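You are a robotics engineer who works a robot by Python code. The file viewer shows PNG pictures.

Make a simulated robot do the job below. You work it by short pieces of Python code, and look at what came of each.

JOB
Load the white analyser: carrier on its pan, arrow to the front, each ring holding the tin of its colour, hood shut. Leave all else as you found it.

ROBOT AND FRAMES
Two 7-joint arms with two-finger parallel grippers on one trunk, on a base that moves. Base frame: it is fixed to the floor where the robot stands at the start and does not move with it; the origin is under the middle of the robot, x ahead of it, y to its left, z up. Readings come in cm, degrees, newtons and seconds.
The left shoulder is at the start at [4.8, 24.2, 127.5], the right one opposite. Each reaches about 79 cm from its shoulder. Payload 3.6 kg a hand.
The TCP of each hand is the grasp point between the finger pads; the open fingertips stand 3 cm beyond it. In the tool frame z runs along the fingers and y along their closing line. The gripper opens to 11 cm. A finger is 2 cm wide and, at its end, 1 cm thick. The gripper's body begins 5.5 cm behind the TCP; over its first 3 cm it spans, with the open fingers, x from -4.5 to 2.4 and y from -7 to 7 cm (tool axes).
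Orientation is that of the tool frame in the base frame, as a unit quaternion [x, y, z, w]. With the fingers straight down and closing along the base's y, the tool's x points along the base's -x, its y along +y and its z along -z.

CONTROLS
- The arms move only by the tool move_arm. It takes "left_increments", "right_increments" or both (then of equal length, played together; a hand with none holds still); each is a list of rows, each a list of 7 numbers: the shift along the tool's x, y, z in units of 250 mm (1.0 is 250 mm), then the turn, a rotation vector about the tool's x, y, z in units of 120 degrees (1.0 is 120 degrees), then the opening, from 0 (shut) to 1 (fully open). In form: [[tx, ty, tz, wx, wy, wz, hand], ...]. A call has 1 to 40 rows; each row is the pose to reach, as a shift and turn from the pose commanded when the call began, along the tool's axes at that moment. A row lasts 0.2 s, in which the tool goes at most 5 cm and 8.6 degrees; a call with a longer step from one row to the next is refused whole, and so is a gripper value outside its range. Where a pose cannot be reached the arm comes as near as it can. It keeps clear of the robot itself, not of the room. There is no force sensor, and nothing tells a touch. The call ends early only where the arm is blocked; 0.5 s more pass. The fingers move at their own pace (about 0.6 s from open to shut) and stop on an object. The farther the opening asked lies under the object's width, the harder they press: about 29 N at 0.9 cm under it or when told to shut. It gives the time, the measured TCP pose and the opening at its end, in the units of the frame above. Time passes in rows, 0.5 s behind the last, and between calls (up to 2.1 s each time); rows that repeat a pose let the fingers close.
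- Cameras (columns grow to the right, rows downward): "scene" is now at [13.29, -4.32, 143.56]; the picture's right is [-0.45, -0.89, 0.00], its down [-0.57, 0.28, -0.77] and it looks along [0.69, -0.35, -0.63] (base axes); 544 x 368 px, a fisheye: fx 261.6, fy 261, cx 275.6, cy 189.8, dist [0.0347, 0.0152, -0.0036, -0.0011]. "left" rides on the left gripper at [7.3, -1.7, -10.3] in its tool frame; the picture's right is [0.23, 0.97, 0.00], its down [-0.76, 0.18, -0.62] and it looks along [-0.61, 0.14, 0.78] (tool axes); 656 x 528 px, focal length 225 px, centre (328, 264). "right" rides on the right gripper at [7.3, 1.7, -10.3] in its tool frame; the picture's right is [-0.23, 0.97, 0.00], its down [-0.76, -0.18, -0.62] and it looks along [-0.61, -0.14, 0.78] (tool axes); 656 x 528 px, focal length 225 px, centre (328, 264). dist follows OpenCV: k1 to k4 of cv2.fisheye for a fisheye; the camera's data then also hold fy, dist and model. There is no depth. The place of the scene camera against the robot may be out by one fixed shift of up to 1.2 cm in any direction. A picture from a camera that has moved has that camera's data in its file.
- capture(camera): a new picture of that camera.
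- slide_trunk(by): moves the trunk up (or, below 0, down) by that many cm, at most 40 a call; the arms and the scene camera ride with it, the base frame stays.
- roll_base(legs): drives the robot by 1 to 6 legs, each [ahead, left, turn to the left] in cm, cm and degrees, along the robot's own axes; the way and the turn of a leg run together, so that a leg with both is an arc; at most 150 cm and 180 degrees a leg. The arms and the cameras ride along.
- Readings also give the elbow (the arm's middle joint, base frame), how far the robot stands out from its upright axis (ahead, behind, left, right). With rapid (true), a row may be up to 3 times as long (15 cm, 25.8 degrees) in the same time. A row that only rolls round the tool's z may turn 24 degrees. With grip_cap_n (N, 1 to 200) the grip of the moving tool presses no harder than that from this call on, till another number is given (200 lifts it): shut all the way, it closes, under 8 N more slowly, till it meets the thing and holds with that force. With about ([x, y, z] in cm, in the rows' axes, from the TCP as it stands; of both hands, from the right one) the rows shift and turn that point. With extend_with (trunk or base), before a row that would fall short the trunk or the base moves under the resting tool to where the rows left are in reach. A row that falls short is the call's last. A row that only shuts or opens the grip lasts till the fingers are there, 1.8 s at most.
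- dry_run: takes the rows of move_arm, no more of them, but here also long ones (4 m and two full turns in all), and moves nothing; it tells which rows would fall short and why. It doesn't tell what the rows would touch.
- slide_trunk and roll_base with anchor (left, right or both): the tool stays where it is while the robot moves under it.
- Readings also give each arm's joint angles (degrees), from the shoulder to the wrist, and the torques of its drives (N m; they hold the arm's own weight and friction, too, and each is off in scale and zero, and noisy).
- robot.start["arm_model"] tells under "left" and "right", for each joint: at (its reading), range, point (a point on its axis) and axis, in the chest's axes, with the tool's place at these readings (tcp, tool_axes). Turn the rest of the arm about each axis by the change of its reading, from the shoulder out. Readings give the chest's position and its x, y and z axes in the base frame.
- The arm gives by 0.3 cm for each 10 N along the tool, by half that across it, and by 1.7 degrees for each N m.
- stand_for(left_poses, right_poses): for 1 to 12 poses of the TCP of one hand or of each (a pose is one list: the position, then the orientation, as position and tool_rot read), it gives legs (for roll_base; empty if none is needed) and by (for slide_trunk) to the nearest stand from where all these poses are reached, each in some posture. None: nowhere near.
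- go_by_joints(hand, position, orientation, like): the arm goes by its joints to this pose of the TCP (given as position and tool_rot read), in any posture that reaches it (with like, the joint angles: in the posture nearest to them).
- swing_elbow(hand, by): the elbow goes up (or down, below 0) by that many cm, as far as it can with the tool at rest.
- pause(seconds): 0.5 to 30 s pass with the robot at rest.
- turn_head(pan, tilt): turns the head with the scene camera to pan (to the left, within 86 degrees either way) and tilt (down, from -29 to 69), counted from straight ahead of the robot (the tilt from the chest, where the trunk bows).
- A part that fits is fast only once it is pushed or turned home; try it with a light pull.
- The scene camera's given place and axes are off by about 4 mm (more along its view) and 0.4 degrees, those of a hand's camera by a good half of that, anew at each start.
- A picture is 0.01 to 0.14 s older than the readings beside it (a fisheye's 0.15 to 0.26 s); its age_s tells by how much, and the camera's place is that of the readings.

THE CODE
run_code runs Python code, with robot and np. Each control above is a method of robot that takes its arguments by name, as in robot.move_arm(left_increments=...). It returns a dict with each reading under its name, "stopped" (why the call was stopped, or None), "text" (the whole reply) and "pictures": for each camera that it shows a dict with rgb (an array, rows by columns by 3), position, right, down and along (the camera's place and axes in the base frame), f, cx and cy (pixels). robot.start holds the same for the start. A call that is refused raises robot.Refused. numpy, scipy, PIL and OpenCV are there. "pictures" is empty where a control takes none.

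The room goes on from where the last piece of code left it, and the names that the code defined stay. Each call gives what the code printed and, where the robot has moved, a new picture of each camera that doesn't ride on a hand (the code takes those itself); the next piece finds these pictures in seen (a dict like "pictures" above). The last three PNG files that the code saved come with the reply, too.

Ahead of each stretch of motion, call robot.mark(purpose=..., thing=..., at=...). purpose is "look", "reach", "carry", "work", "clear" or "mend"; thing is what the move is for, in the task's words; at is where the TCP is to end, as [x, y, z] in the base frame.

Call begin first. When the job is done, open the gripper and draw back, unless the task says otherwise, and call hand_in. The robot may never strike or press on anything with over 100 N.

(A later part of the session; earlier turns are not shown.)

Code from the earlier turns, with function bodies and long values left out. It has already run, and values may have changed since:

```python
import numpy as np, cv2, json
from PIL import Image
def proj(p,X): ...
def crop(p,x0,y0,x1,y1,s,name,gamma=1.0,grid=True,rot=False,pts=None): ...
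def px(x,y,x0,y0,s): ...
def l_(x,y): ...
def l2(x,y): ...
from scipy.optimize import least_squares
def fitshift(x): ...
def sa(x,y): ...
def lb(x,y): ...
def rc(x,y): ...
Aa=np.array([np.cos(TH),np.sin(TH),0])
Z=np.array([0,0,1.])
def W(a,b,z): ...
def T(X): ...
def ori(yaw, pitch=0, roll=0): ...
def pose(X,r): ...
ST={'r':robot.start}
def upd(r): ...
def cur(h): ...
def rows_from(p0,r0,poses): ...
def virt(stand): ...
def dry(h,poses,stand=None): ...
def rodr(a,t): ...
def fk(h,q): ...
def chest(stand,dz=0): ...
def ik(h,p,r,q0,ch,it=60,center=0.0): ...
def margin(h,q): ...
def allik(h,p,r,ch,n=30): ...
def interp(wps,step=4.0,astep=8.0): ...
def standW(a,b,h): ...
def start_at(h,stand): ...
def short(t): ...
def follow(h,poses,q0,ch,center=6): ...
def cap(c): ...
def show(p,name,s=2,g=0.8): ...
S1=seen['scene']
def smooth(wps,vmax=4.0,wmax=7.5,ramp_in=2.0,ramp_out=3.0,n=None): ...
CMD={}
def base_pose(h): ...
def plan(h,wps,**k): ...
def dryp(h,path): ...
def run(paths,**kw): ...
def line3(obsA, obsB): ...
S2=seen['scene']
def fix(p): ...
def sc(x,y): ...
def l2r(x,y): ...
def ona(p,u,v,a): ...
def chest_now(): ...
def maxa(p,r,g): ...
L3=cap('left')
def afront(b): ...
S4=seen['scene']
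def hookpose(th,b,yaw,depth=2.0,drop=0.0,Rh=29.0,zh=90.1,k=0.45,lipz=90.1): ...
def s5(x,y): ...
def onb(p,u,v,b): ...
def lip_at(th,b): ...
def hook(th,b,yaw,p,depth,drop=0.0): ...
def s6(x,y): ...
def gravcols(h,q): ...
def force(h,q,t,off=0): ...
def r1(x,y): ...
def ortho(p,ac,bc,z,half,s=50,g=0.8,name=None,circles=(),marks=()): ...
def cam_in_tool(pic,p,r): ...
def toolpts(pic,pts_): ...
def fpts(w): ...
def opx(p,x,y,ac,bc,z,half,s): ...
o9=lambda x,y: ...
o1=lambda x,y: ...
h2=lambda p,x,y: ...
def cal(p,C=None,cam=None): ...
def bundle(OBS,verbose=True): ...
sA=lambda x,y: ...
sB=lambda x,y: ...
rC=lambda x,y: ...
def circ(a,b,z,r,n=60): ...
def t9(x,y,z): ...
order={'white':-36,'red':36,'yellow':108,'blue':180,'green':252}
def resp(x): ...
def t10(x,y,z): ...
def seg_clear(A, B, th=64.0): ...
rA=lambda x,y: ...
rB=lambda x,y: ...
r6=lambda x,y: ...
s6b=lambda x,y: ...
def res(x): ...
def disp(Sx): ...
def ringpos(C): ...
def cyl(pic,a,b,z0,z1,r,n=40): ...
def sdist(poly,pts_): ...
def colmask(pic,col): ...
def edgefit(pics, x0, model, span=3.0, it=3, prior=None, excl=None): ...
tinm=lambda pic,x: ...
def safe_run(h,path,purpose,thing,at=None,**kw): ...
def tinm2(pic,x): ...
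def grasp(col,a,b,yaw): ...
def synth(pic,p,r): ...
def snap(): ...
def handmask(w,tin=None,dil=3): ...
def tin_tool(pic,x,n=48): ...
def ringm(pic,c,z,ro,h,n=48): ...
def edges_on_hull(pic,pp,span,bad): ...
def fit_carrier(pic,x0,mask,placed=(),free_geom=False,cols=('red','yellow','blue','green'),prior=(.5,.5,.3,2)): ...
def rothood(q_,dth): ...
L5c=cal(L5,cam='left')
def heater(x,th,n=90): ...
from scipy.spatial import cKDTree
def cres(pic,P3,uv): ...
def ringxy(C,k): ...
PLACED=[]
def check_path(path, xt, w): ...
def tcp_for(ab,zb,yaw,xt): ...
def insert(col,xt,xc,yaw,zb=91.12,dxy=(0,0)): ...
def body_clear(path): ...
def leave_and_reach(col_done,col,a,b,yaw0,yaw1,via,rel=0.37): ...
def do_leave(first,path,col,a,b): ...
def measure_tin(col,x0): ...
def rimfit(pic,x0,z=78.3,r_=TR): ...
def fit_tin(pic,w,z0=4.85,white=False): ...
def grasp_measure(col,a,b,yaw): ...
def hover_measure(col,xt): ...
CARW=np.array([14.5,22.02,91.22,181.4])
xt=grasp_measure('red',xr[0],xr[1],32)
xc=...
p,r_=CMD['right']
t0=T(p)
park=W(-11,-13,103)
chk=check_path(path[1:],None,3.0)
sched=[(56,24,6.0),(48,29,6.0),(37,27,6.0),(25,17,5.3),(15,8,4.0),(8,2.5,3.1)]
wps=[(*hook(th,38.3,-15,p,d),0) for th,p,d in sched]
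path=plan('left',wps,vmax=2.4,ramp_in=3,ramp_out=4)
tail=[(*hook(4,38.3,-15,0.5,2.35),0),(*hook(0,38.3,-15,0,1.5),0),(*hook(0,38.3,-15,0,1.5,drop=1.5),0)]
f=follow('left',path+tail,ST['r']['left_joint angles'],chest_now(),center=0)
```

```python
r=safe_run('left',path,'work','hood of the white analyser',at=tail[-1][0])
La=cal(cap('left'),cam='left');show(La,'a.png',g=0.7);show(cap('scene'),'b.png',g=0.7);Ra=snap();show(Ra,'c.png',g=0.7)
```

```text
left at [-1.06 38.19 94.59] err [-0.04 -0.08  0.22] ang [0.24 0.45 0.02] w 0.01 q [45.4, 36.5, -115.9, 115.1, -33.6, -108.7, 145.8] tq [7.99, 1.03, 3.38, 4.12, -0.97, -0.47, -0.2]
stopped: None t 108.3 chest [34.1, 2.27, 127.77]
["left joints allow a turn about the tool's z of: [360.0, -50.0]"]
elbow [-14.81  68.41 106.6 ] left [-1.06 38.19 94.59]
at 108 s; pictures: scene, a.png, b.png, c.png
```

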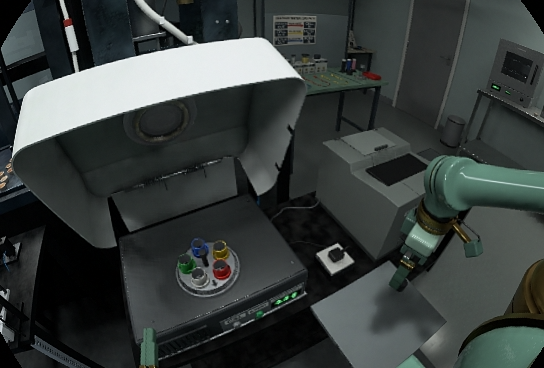

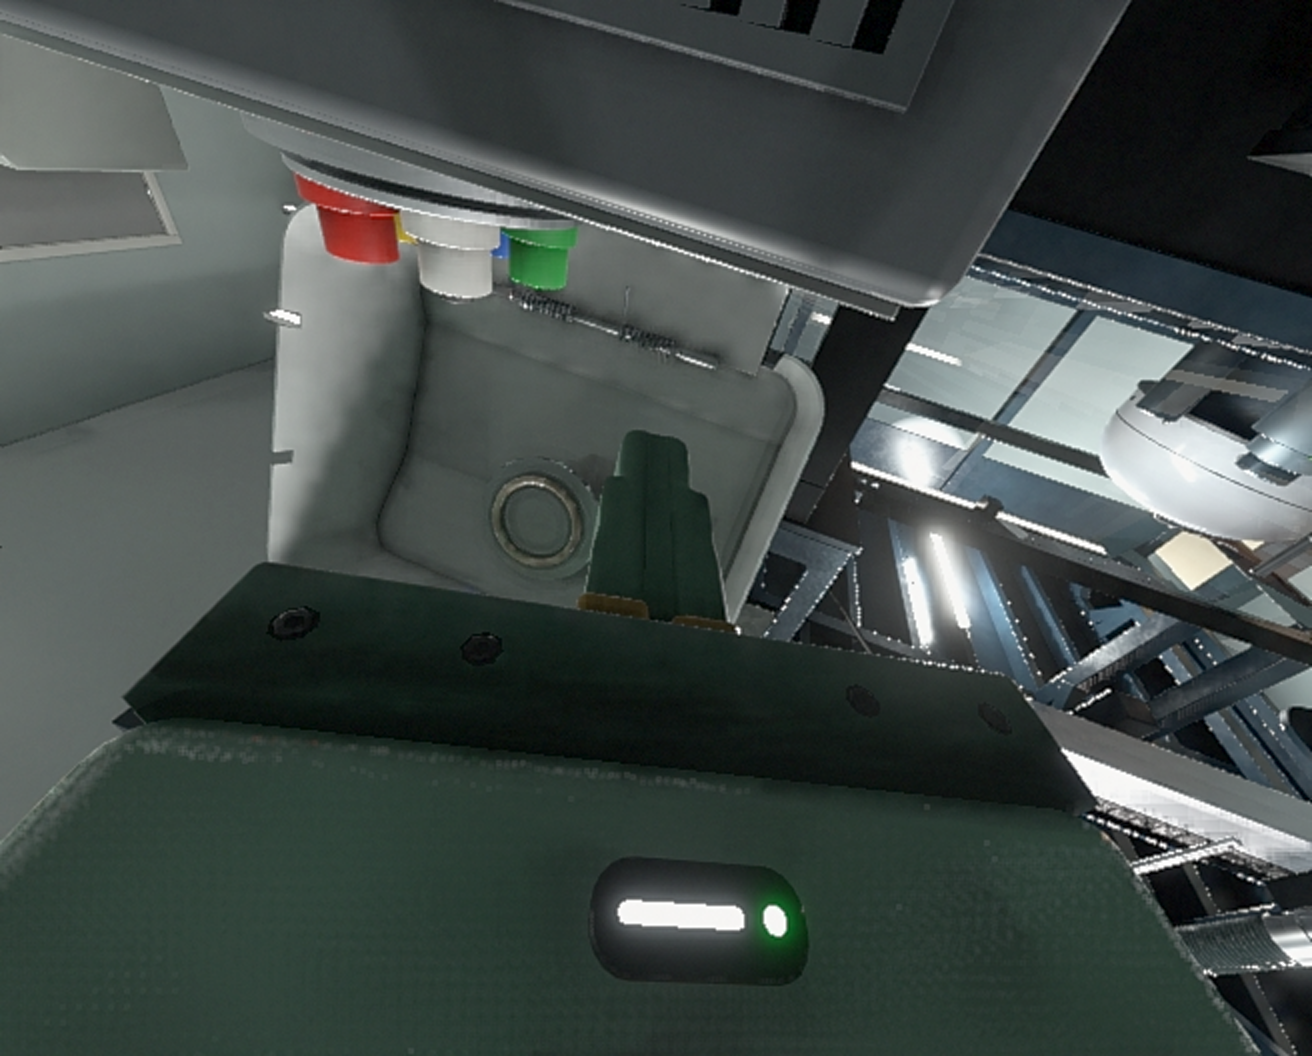

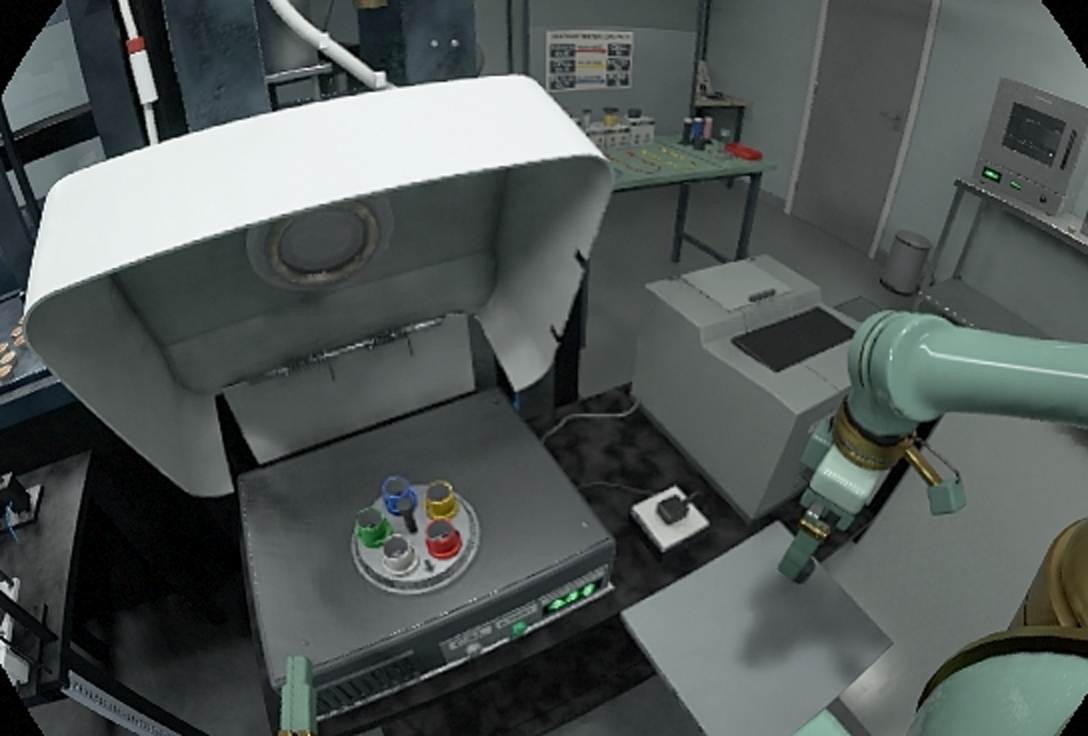

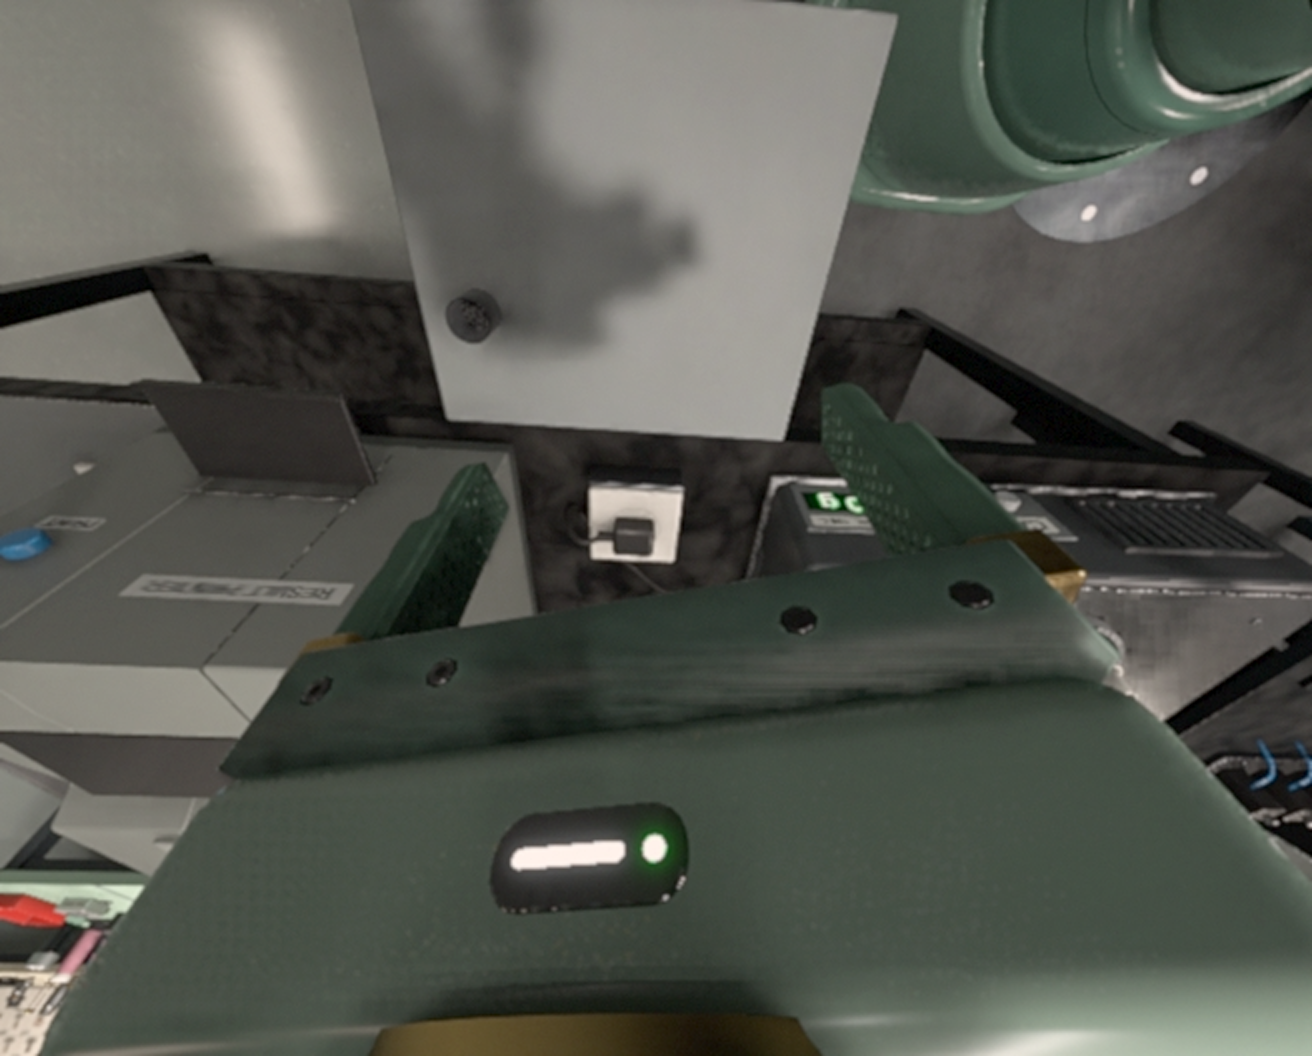

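```python
Sx=cal(cap('scene'),cam='scene')
# hood profile (closed, at b=22)
prof=np.array([[0.95,89.7],[0.95,103.1],[14.3,107.7],[31,109],[38,108.5],[38,89.7]])
def hood_pt(a,z,b,th):
    q_=rothood([a,b,z],th);q_[0]-=0.031*(b-22);return q_
im=cv2.resize(Sx['rgb'][10:260,0:330],None,fx=4,fy=4,interpolation=cv2.INTER_CUBIC).copy()
for th,col in ((65.3,(255,0,255)),):
    for a,z in prof[:2]:
        for b in np.linspace(2.5,40.5,20):
            u,v=proj(Sx,W(*hood_pt(a,z,b,th)))[0];cv2.circle(im,(int((u+.5)*4),int((v-10+.5)*4)),2,col,-1)
    for b in(-1.9,44.8):
        for a in np.linspace(5,36,16):
            u,v=proj(Sx,W(*hood_pt(a,89.7,b+0.031*(a-1),th)))[0];cv2.circle(im,(int((u+.5)*4),int((v-10+.5)*4)),2,(0,255,255),-1)
Image.fromarray(im).save('a.png')
S2c=cal(S4,cam='scene');S2c=cal(S2,cam='scene')
print('top front edge closed',[ona(S2c,*px(x,y,50,120,4),afront(b)) for x,y,b in [(1040,490,3),(750,622,16),(480,735,28)]])
print('crease',onb(S2c,*px(990,233,50,120,4),-1.5),onb(S2c,*px(100,555,50,120,4),45.2),'back',onb(S2c,*px(843,88,50,120,4),-1.0))
```

```text
top front edge closed [array([  1.58,   3.12, 103.9 ]), array([  1.15,  17.93, 103.67]), array([  0.76,  30.4 , 103.32])]
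crease [ 14.5   -1.5  108.74] [ 12.06  45.2  109.1 ] back [ 32.29  -1.   108.88]
at 108 s; pictures: a.png
```

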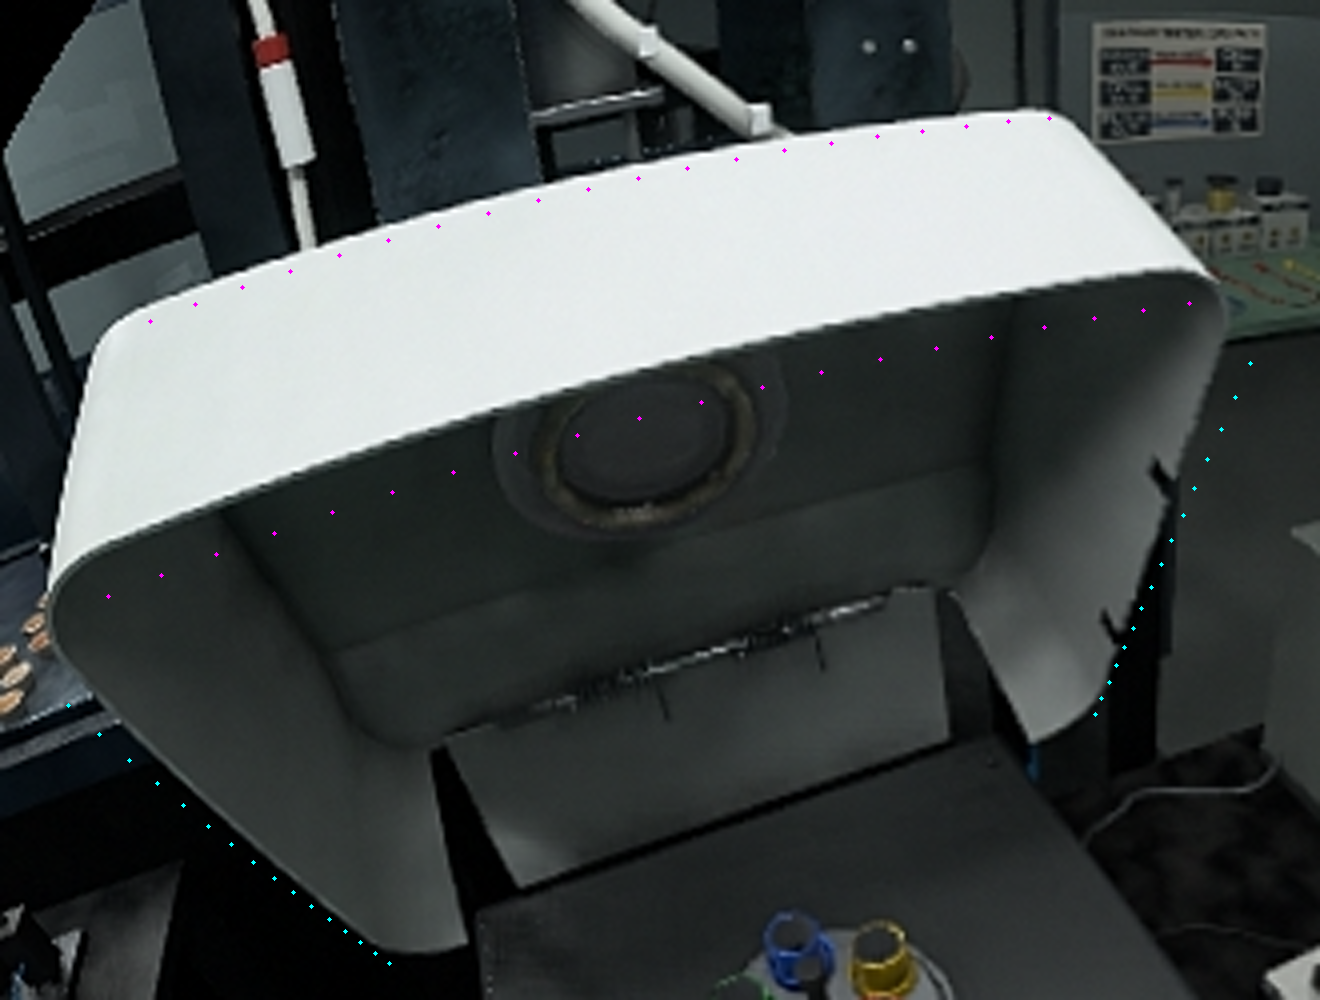

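```python
sx=lambda x,y:px(x,y,0,10,4)
lipS=[sx(*q_) for q_ in [(110,541),(220,500),(500,408),(750,344),(1000,291),(1130,271)]]
topS=[sx(*q_) for q_ in [(150,308),(310,247),(520,188),(790,133),(1000,110)]]
skL=[sx(*q_) for q_ in [(100,697),(250,835),(355,925)]];skR=[sx(*q_) for q_ in [(1215,375),(1185,480),(1140,600)]]
La_=La;crop(La,230,120,400,210,7,'a.png',0.6)
pinS=[sx(*q_) for q_ in [(540,710),(700,660),(870,610)]]
pinLa=[(540/2,303/2),(600/2,324/2),(712/2,361/2)];pinL5=[(465/2,198/2),(600/2,243/2),(745/2,288/2)]
def dline(pic,P3,uvs):
    pp=proj(pic,P3);t=cKDTree(pp);out=[]
    for uv in uvs:
        d,i=t.query(uv);i=min(max(i,1),len(pp)-2);tn=pp[i+1]-pp[i-1];tn/=np.linalg.norm(tn);out.append(np.cross(np.r_[tn,0],np.r_[np.array(uv)-pp[i],0])[2])
    return out
def hp2(a,z,b,x):
    t=np.radians(x[2]);v=np.array([a-x[0],z-x[1]]);return W(x[0]+v[0]*np.cos(t)+v[1]*np.sin(t)-0.033*(b-22),b,x[1]-v[0]*np.sin(t)+v[1]*np.cos(t))
bs=np.linspace(-5,50,200);as_=np.linspace(0,40,200)
def res(x):
    o=dline(Sx,[hp2(0.95,x[3],b,x) for b in bs],lipS)+dline(Sx,[hp2(0.95,x[4],b,x) for b in bs],topS)
    o+=dline(Sx,[hp2(a,x[3],44.8+0.033*a,x) for a in as_],skL)+dline(Sx,[hp2(a,x[3],-1.9+0.033*a,x) for a in as_],skR)
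    pin=[W(x[0]-0.033*(b-22),b,x[1]) for b in bs]
    o+=dline(Sx,pin,pinS)+dline(La,pin,pinLa)+dline(L5c,pin,pinL5)
    return np.r_[np.array(o)/1.0,(x[3]-89.8)/0.3,(x[4]-103.5)/0.3]
f=least_squares(res,[37.2,104,67,89.8,103.5],loss='soft_l1');print(f.x,f.fun.round(1))
HX=f.x;print(T(hp2(0.95,HX[3],22,HX)),T(hp2(0.95,HX[4],22,HX)))
```

```text
[ 37.03 103.36  68.43  89.68 103.32] [ 0.8  0.4  0.1 -0.4  0.2  0.2 -1.   0.1  0.1  0.3 -0.4  1.  -0.9 -1.5 -0.8 -2.6 -2.1  0.5 -0.1 -0.8 -0.9 -0.5 -0.8 -0.6  0.8  0.7 -0.4 -0.6]
[ 11.05  22.   131.88] [ 23.74  22.   136.9 ]
at 108 s; pictures: a.png
```

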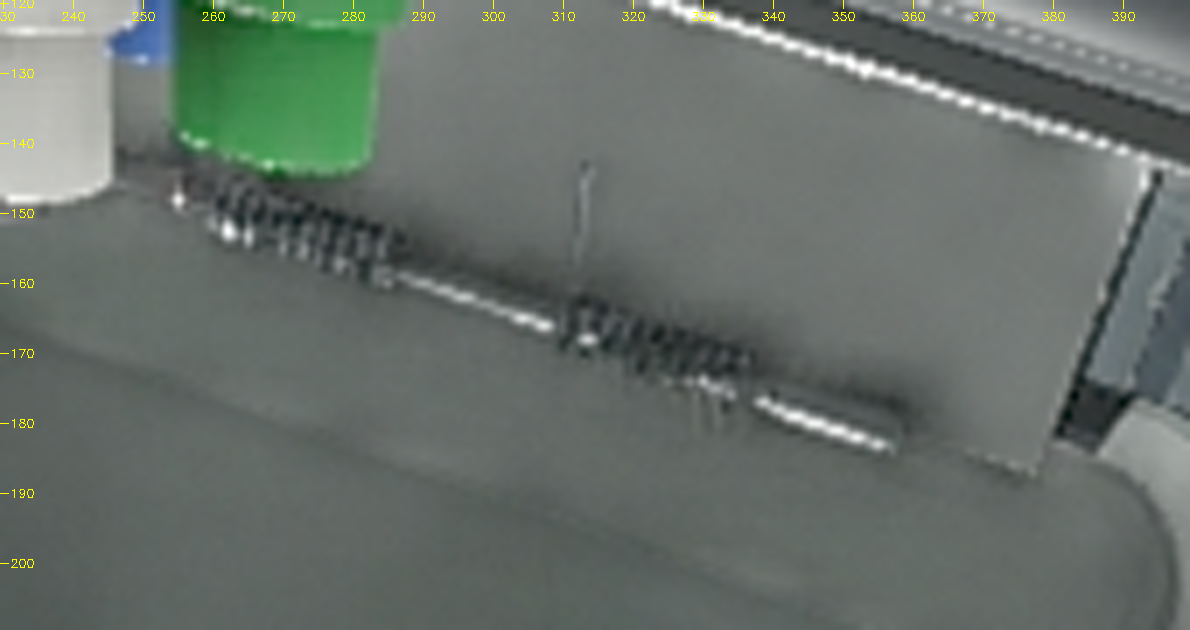

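```python
HA,HZ=37.03,103.36
PB=9.0;SL=np.radians(23);CP=np.array([0.95+4.5*np.cos(SL),103.45+4.5*np.sin(SL)])
def push(th,gap=0.0,pit=28):
    Pt=hp2(CP[0],CP[1],PB,[HA,HZ,th]);ang=np.radians(th)-SL;n=np.sin(ang)*Aa+np.cos(ang)*Z
    r=ori(1.9,pit);xx=r.apply([1,0,0]);zz=r.apply([0,0,1])
    return Pt+n*(abs(n@xx)+gap)-zz*3,r
prof=np.array([[0.95,89.7],[0.95,103.45],[13.6,108.8],[32,109],[38,108.5],[38,89.7]])
def hood_clear(pts_,th):
    poly=np.array([T(hp2(a,z,22,[HA,HZ,th]))[[0,2]] for a,z in prof]);Pt=np.array([T(q_) for q_ in pts_])
    d2=sdist(poly,np.c_[Pt[:,0]+0.033*(Pt[:,1]-22),Pt[:,2]]);db=np.maximum(-2.2-Pt[:,1],Pt[:,1]-46)
    return np.where((d2>0)&(db>0),np.hypot(d2,db),np.maximum(d2,db))
def hand_pts(p,r,w,tips=True):
    pp=[[x,y,z] for x in(-4.5,2.4) for y in(-8,0,8) for z in(-5.5,-8.5,-12)]+[[x,y,z] for x in(5.3,9.5) for y in(-0.5,4) for z in(-8.3,-12.5)]
    pp+=[[x,s*(w/2+d),z] for s in(-1,1) for x in(-1,1) for d in(0,1.5) for z in((3,0,-3) if tips else (-1,-3))]
    return p+r.apply(pp)
CMD.pop('right',None);CMD.pop('left',None)
p_app,r_app=push(68.4,1.8)
wps=[(W(-3,-14,118),ori(12,8),1),(W(7,-11,136),ori(6,20),1),(W(18,1,142.5),ori(2,28),1),(W(25,8,141),ori(1.9,28),1),(p_app,r_app,1)]
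reach=plan('right',wps,vmax=4.0)
sweep=smooth([(p_app,r_app,1)]+[(*push(th),1) for th in (66,58,50,42,34,26,18,10,3)],vmax=2.3,ramp_in=4,ramp_out=5)
f=follow('right',reach+sweep,ST['r']['right_joint angles'],chest_now(),center=0)
print(len(reach),len(sweep),T(p_app),'model err',round(max(x[1] for x in f),2))
print('hand clr',[round(float(hood_clear(hand_pts(p,r,11),68.4).min()),1) for p,r,g in reach])
print('forearm clr',[round(float(hood_clear(np.linspace(x[2][3],x[2][5],8),68.4).min()-4.8),1) for x in f[:len(reach)]])
print('sweep clr',[round(float(hood_clear(hand_pts(*push(th),11,tips=False),th).min()),1) for th in (68,55,40,25,10,0)])
print([x[0].round(0).tolist() for x in f[::5]])
print(dryp('right',reach+sweep[1::2]+[(*push(0),1)]))
pl,rl=cur('left')
lpath=plan('left',[(W(-5.5,41,94),ori(-15,90),0.1),(W(-8,46,92.5),ori(-18,85),1.0)],vmax=2.5)
print(len(lpath),dryp('left',lpath))
```

```text
21 22 [ 27.98   8.95 138.32] model err 0.02
hand clr [25.2, 23.4, 20.7, 18.0, 15.3, 12.6, 10.2, 8.1, 7.2, 6.8, 3.4, 4.0, 4.7, 5.1, 5.0, 4.2, 3.0, 1.3, 1.8, 1.8, 1.8]
forearm clr [22.4, 21.0, 19.1, 17.2, 15.4, 13.7, 14.6, 16.6, 18.3, 19.2, 19.2, 18.5, 17.0, 15.1, 13.2, 10.9, 8.8, 6.7, 6.2, 6.0, 5.8]
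sweep clr [1.2, 2.0, 2.8, 3.5, 3.9, 4.0]
[[78.0, 102.0, -87.0, 138.0, 110.0, -93.0, 46.0], [89.0, 90.0, -62.0, 122.0, 142.0, -125.0, 65.0], [112.0, 64.0, -62.0, 97.0, 160.0, -155.0, 94.0], [113.0, 31.0, -54.0, 71.0, 137.0, -154.0, 96.0], [107.0, 8.0, -39.0, 43.0, 94.0, -137.0, 70.0], [99.0, 20.0, -45.0, 75.0, 121.0, -153.0, 100.0], [93.0, 36.0, -53.0, 107.0, 132.0, -147.0, 117.0], [79.0, 44.0, -53.0, 129.0, 123.0, -142.0, 124.0], [59.0, 45.0, -51.0, 137.0, 105.0, -138.0, 121.0]]
every row is in reach
7 every row is in reach
at 108 s; pictures: scene
```

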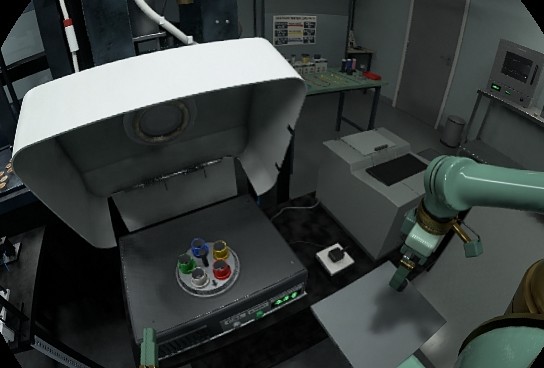

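```python
pit=lambda th:19+14*th/68.4
p_app,r_app=push(68.4,2.0,pit(68.4))
wps=[(W(-2,-14.5,117),ori(12,20),1),(W(8,-12,135.5),ori(6,34),1),(W(18,-0.5,142.5),ori(2,37),1),(W(25.5,7.5,142),ori(1.9,35),1),(p_app,r_app,1)]
reach=plan('right',wps,vmax=4.0)
sweep=smooth([(p_app,r_app,1)]+[(*push(th,0,pit(th)),1) for th in (66,58,50,42,34,26,18,10,3)],vmax=2.3,ramp_in=4,ramp_out=5)
f=follow('right',reach+sweep,ST['r']['right_joint angles'],chest_now(),center=0)
hc=[round(float(hood_clear(hand_pts(p,r,11),68.4).min()),1) for p,r,g in reach]
fc=[round(float(hood_clear(np.linspace(x[2][3],x[2][5],8),68.4).min()-4.8),1) for x in f[:len(reach)]]
print(hc,fc,[round(float(hood_clear(hand_pts(*push(th,0,pit(th)),11,tips=False),th).min()),1) for th in (68,55,40,25,10,0)])
print([x[0].round(0).tolist() for x in f[::4]],min(margin('right',x[0]) for x in f))
t=dryp('right',reach+sweep[1::2]+[(*push(0,0,19),1)]);print(t)
if t.startswith('every') and min(hc)>1.6 and min(fc)>3:
    safe_run('left',lpath,'clear','hood of the white analyser')
    safe_run('right',reach,'reach','hood of the white analyser')
    Rh=snap();show(Rh,'a.png',g=0.9);show(cap('scene'),'b.png',g=0.8)
```

```text
[25.3, 23.6, 21.2, 18.9, 16.7, 14.2, 11.6, 9.0, 7.7, 5.7, 3.5, 3.5, 4.3, 4.8, 4.7, 3.8, 2.8, 2.4, 2.8, 2.2, 2.0] [22.6, 21.7, 20.5, 19.4, 18.3, 16.8, 15.2, 16.6, 18.4, 19.5, 19.6, 18.7, 17.8, 16.2, 14.5, 12.3, 10.5, 8.3, 7.0, 6.9, 6.8] [0.8, 1.9, 2.9, 3.6, 4.0, 4.0]
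[[78.0, 102.0, -87.0, 138.0, 109.0, -92.0, 46.0], [89.0, 100.0, -71.0, 130.0, 124.0, -98.0, 47.0], [99.0, 82.0, -57.0, 114.0, 135.0, -120.0, 65.0], [112.0, 57.0, -59.0, 94.0, 133.0, -133.0, 80.0], [114.0, 30.0, -61.0, 71.0, 118.0, -130.0, 80.0], [111.0, 17.0, -60.0, 53.0, 105.0, -122.0, 70.0], [107.0, 25.0, -62.0, 71.0, 113.0, -126.0, 83.0], [106.0, 37.0, -67.0, 96.0, 125.0, -129.0, 100.0], [102.0, 44.0, -70.0, 115.0, 126.0, -125.0, 110.0], [93.0, 49.0, -73.0, 127.0, 118.0, -120.0, 114.0], [83.0, 50.0, -75.0, 131.0, 108.0, -116.0, 113.0]] 6.388135084577783
every row is in reach
left at [-7.96 45.97 92.25] err [ 0.04 -0.03 -0.25] ang [-0.07 -0.24  0.15] w 11.0 q [39.8, 53.3, -121.5, 123.0, -45.7, -101.8, 148.5] tq [5.1, 4.46, 1.67, 4.61, -0.86, -0.59, -0.16]
stopped: None t 110.1 chest [34.17, 2.29, 127.7]
["left joints allow a turn about the tool's z of: [340.0, -30.0]"]
elbow [-20.3   75.77 109.7 ] left [-7.96 45.97 92.25]
right at [ 27.99   8.77 138.15] err [ 0.08 -0.17 -0.19] ang [-0.2  -0.03  0.03] w 10.82 q [112.1, 18.3, -64.4, 53.6, 107.3, -118.8, 68.9] tq [16.93, 0.66, 4.76, 1.45, -0.38, 0.02, 0.06]
stopped: None t 115.3 chest [34.2, 2.29, 127.7]
["right joints allow a turn about the tool's z of: [110.0, -240.0]"]
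elbow [ -3.13  -3.69 137.57] left [-7.93 45.98 92.26]
at 115 s; pictures: scene, a.png, b.png
```

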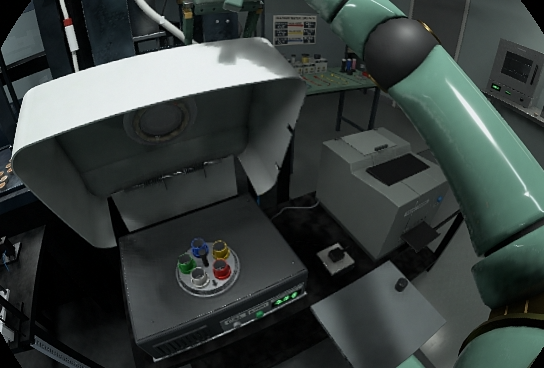

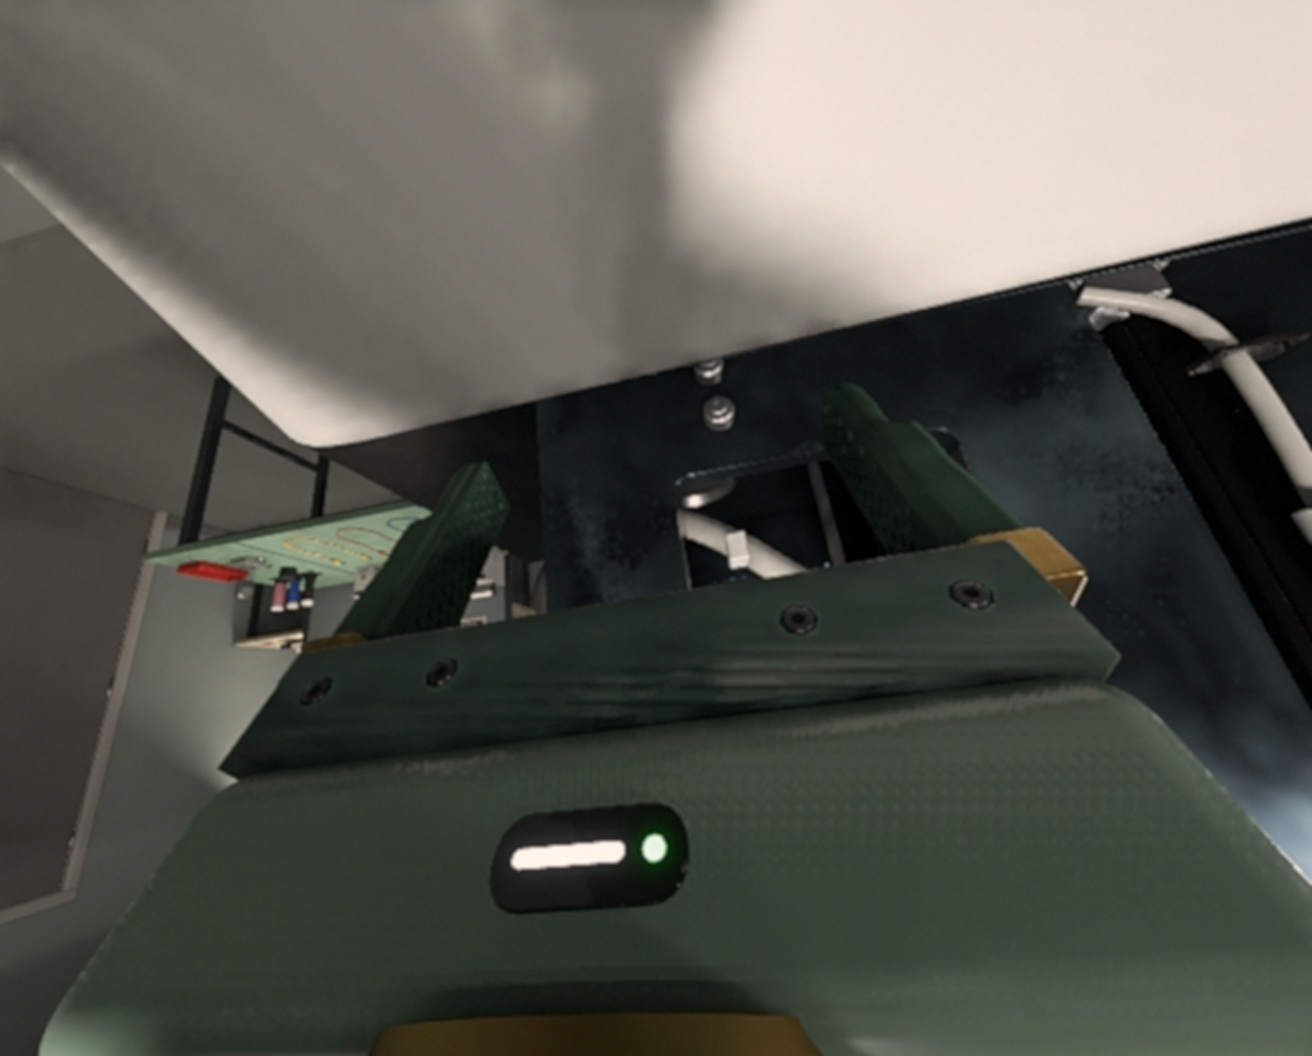

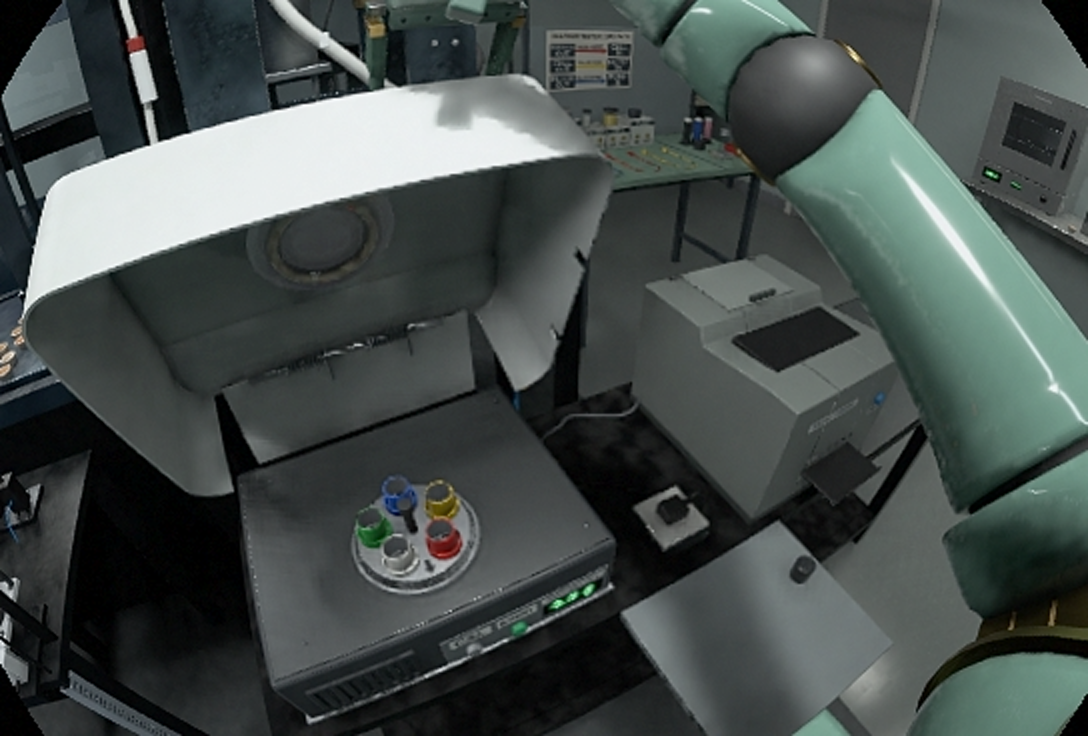

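```python
def hood_angle():
    Sx=cal(cap('scene'),cam='scene');g=Sx['rgb'].astype(float).mean(2)
    best=None
    for th in np.arange(0,72,0.1):
        pp=proj(Sx,[hp2(0.95,89.7,b,[HA,HZ,th]) for b in np.linspace(20,38,16)]).astype(np.float32)
        up_=cv2.remap(g,pp[None,:,0],pp[None,:,1]-1.2,cv2.INTER_LINEAR);dn=cv2.remap(g,pp[None,:,0],pp[None,:,1]+1.2,cv2.INTER_LINEAR)
        s=(up_-dn).mean()
        if best is None or s>best[0]: best=(s,th)
    return round(best[1],1),round(best[0])
a0=hood_angle();print(a0)
CMD.pop('right',None)
tq0=np.array(ST['r']['right_joint torques'])
robot.mark(purpose='work',thing='hood of the white analyser',at=[float(v) for v in push(0,0,19)[0]])
for th in (67.2,65.8,64.4):
    w=(*push(th,0,pit(th)),1)
    r=run({'right':plan('right',[w],vmax=1.5,ramp_in=0.5,ramp_out=1)})
    a1=hood_angle();dt=np.array(r['right_joint torques'])-tq0;print(th,a1,dt)
    if a0[0]-a1[0]>0.7 or np.abs(dt).max()>8: break
```

```text
(np.float64(68.4), 166)
right at [ 25.9    8.98 136.83] err [0.06 0.03 0.09] ang [0.37 0.22 0.04] w 10.82 q [110.4, 23.0, -65.7, 65.1, 110.5, -120.9, 76.4] tq [15.43, 0.83, 4.94, 0.84, -0.13, -0.27, 0.07]
stopped: None t 116.4 chest [34.22, 2.29, 127.7]
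["right joints allow a turn about the tool's z of: [100.0, -250.0]"]
67.2 (np.float64(67.9), 163) [-1.5   0.17  0.18 -0.61  0.25 -0.29  0.01]
right at [ 25.35   9.09 136.6 ] err [0.25 0.14 0.11] ang [0.03 0.09 0.06] w 10.82 q [110.2, 24.1, -66.1, 67.4, 111.8, -121.5, 78.3] tq [16.25, 0.52, 5.43, 0.27, -0.17, -0.19, 0.09]
stopped: None t 117.0 chest [34.2, 2.3, 127.7]
["right joints allow a turn about the tool's z of: [100.0, -260.0]"]
65.8 (np.float64(66.6), 174) [-0.68 -0.14  0.67 -1.18  0.21 -0.21  0.03]
at 117 s; pictures: scene
```

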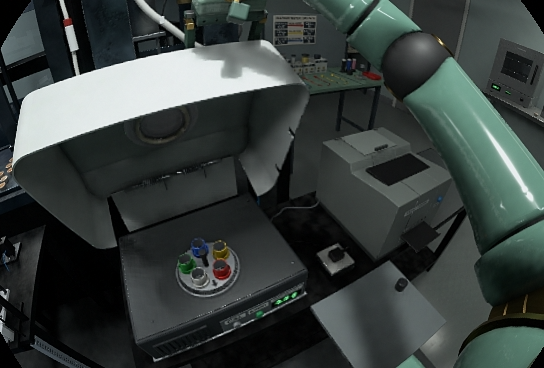

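```python
CMD.pop('right',None)
sweep=plan('right',[(*push(th,0,pit(th)),1) for th in (58,50,42,34,26,18,10,3)],vmax=2.2,ramp_in=3,ramp_out=6)
print(len(sweep))
r=safe_run('right',sweep,'work','hood of the white analyser',at=push(0,0,19)[0])
print(hood_angle())
Lb=cal(cap('left'),cam='left');show(Lb,'a.png',g=0.7);show(cap('scene'),'b.png',g=0.8);Rc=snap();show(Rc,'c.png',g=0.8)
```

```text
21
right at [  4.5    8.91 109.66] err [-0.15 -0.05 -0.05] ang [-0.02  0.16 -0.23] w 10.82 q [85.6, 51.3, -79.5, 131.4, 105.1, -111.6, 111.9] tq [10.61, 2.01, 6.3, 0.68, -0.43, -0.23, 0.03]
stopped: None t 121.5 chest [34.12, 2.33, 127.57]
["right joints allow a turn about the tool's z of: [60.0, -300.0]"]
elbow [-10.33 -19.17 124.31] left [-7.94 45.97 92.26]
(np.float64(2.1), 81)
at 122 s; pictures: scene, a.png, b.png, c.png
```

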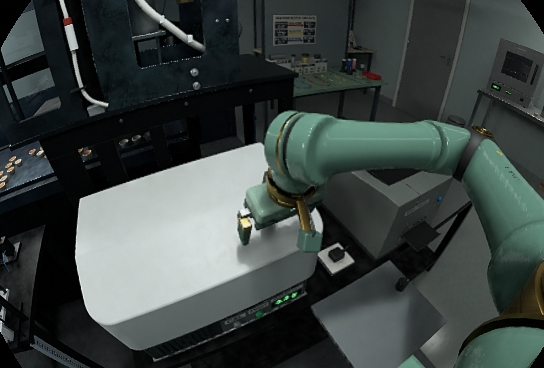

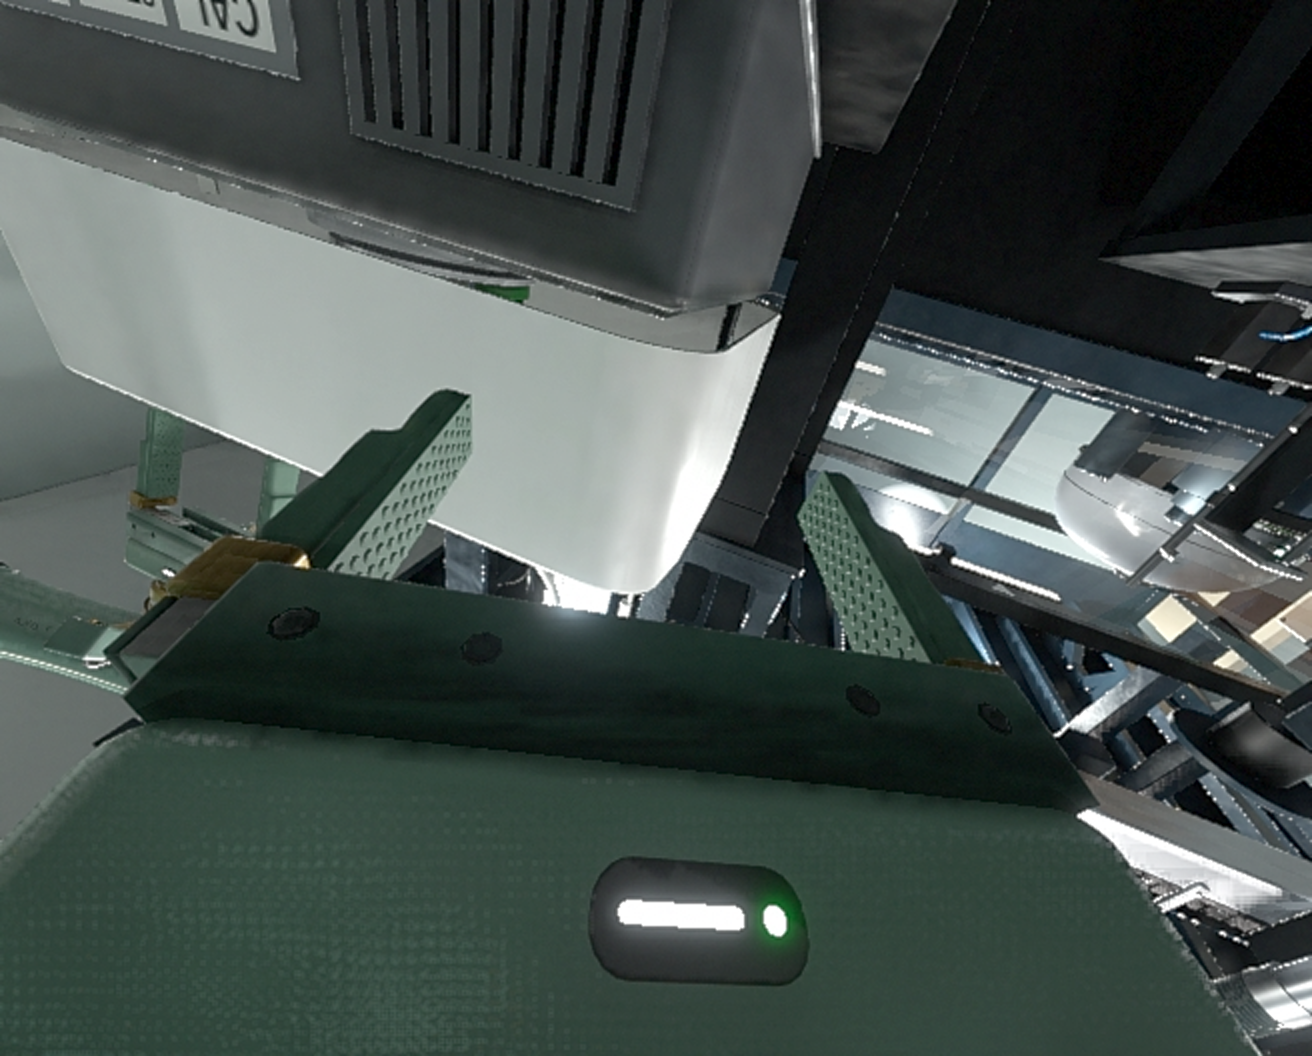

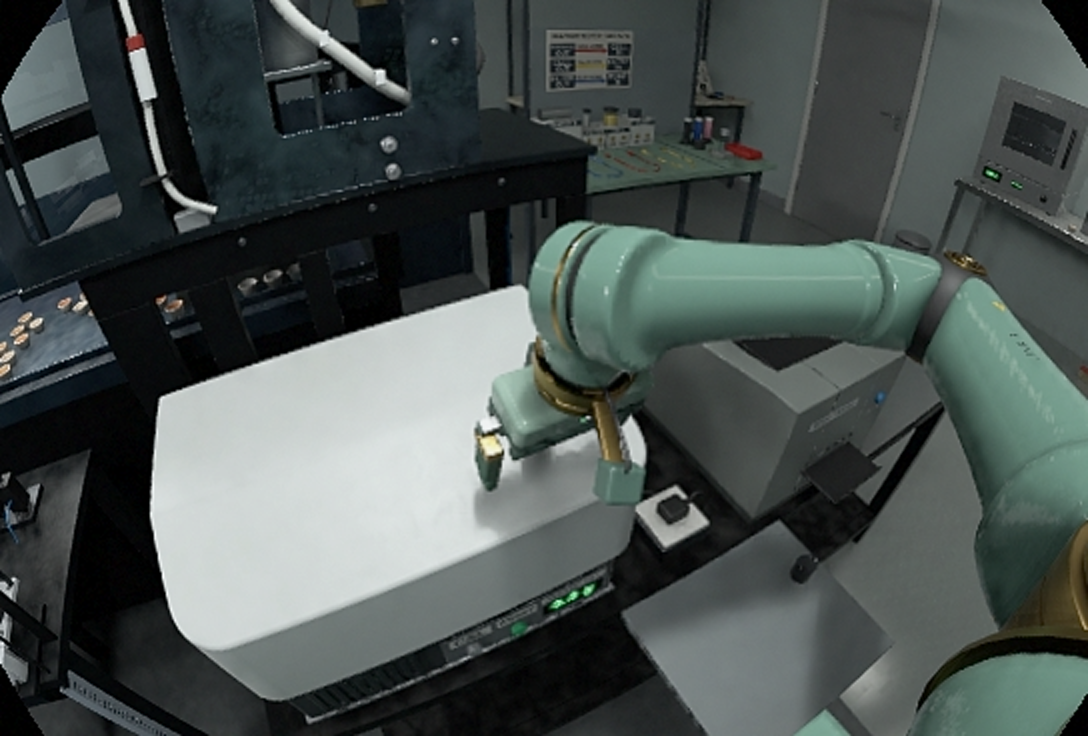

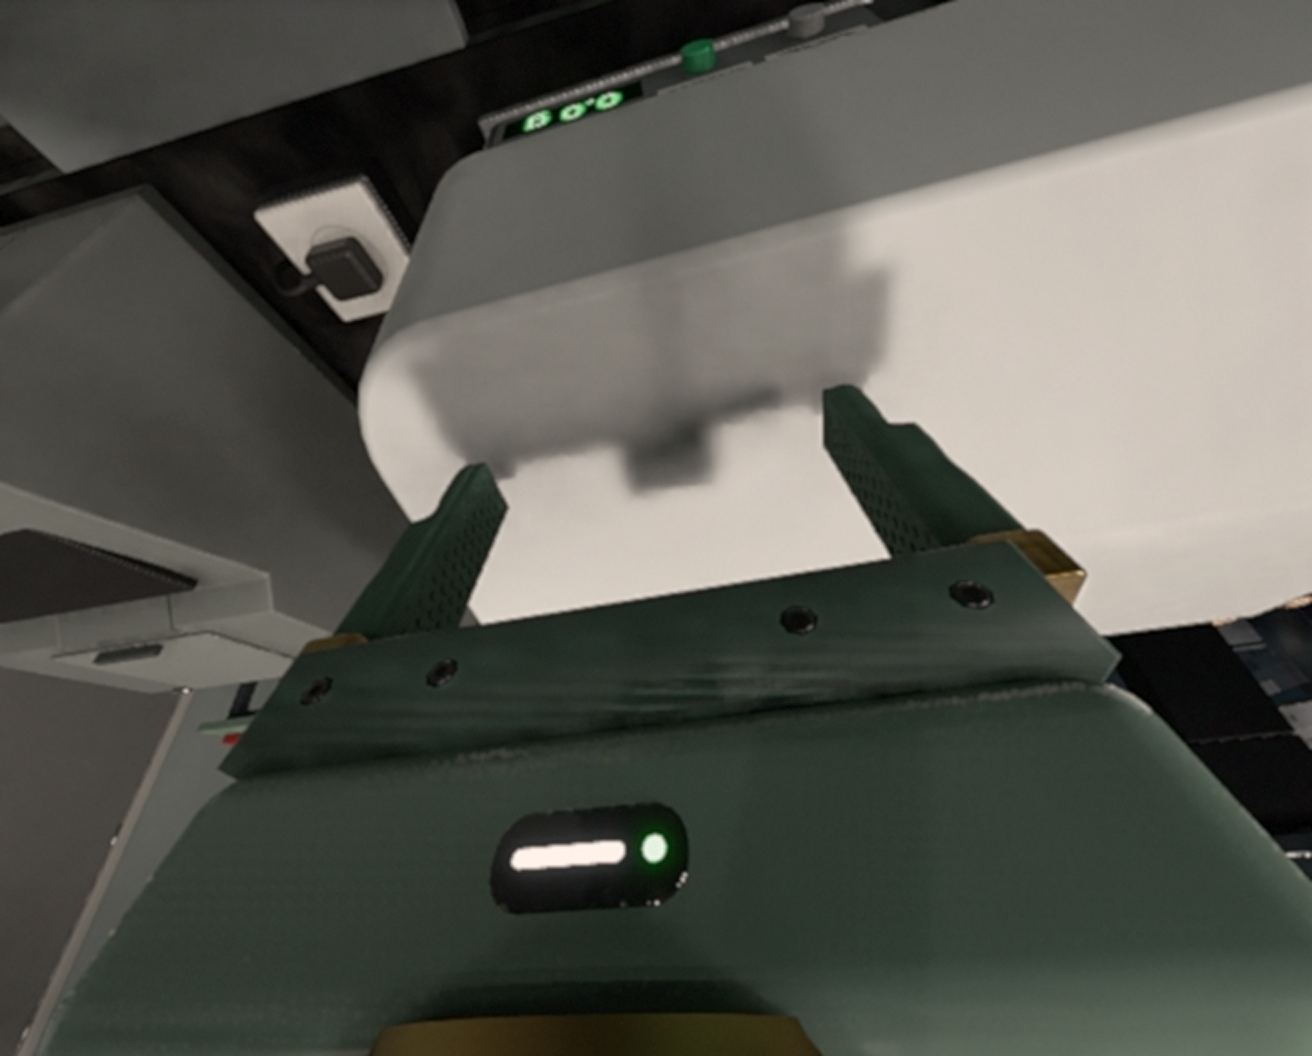

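```python
L3c=cal(L3)
def lipz(pic,uvs):
    out=[]
    for x,y in uvs:
        q_=ona(pic,x/2-.25,y/2-.25,0.8);q_=ona(pic,x/2-.25,y/2-.25,afront(q_[1]));out.append(q_.round(2).tolist())
    return out
print('start',lipz(L3c,[(10,242),(300,348),(600,459)]),'grille',ona(L3c,768/2,378/2,2.5),'panel',ona(L3c,353/2,191/2,3.15))
print('now',lipz(Lb,[(5,141),(330,242),(600,329)]),'grille',ona(Lb,635/2,211/2,2.5),'panel',ona(Lb,299/2,79/2,3.15))
Sn=cap('scene')
a_=cv2.resize(S1['rgb'][130:365,60:340],None,fx=4,fy=4,interpolation=cv2.INTER_CUBIC);b_=cv2.resize(Sn['rgb'][130:365,60:340],None,fx=4,fy=4,interpolation=cv2.INTER_CUBIC)
ov=np.dstack([a_.mean(2),b_.mean(2),b_.mean(2)]).astype(np.uint8);Image.fromarray(ov).save('a.png')
print(S1['position'],Sn['position'])
print('top edge now',line3((Rc,[(480/2,305/2),(1300/2,90/2)]),(Lb,[(70/2,368/2),(300/2,463/2),(560/2,574/2)])))
```

```text
start [[1.37, 8.24, 89.76], [0.93, 22.62, 89.87], [0.5, 35.76, 90.01]] grille [ 2.5  40.72 85.87] panel [ 3.15 24.22 84.23]
now [[1.44, 5.82, 89.89], [0.79, 27.05, 89.88], [0.34, 40.77, 89.99]] grille [ 2.5  40.69 85.7 ] panel [ 3.15 24.03 84.16]
[ 42.1   -5.65 143.56] [ 42.13  -5.62 143.33]
top edge now [[  1.65   2.03 103.02]
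 [  1.04  22.04 103.12]
 [  0.38  40.58 103.37]]
at 122 s; pictures: a.png
```

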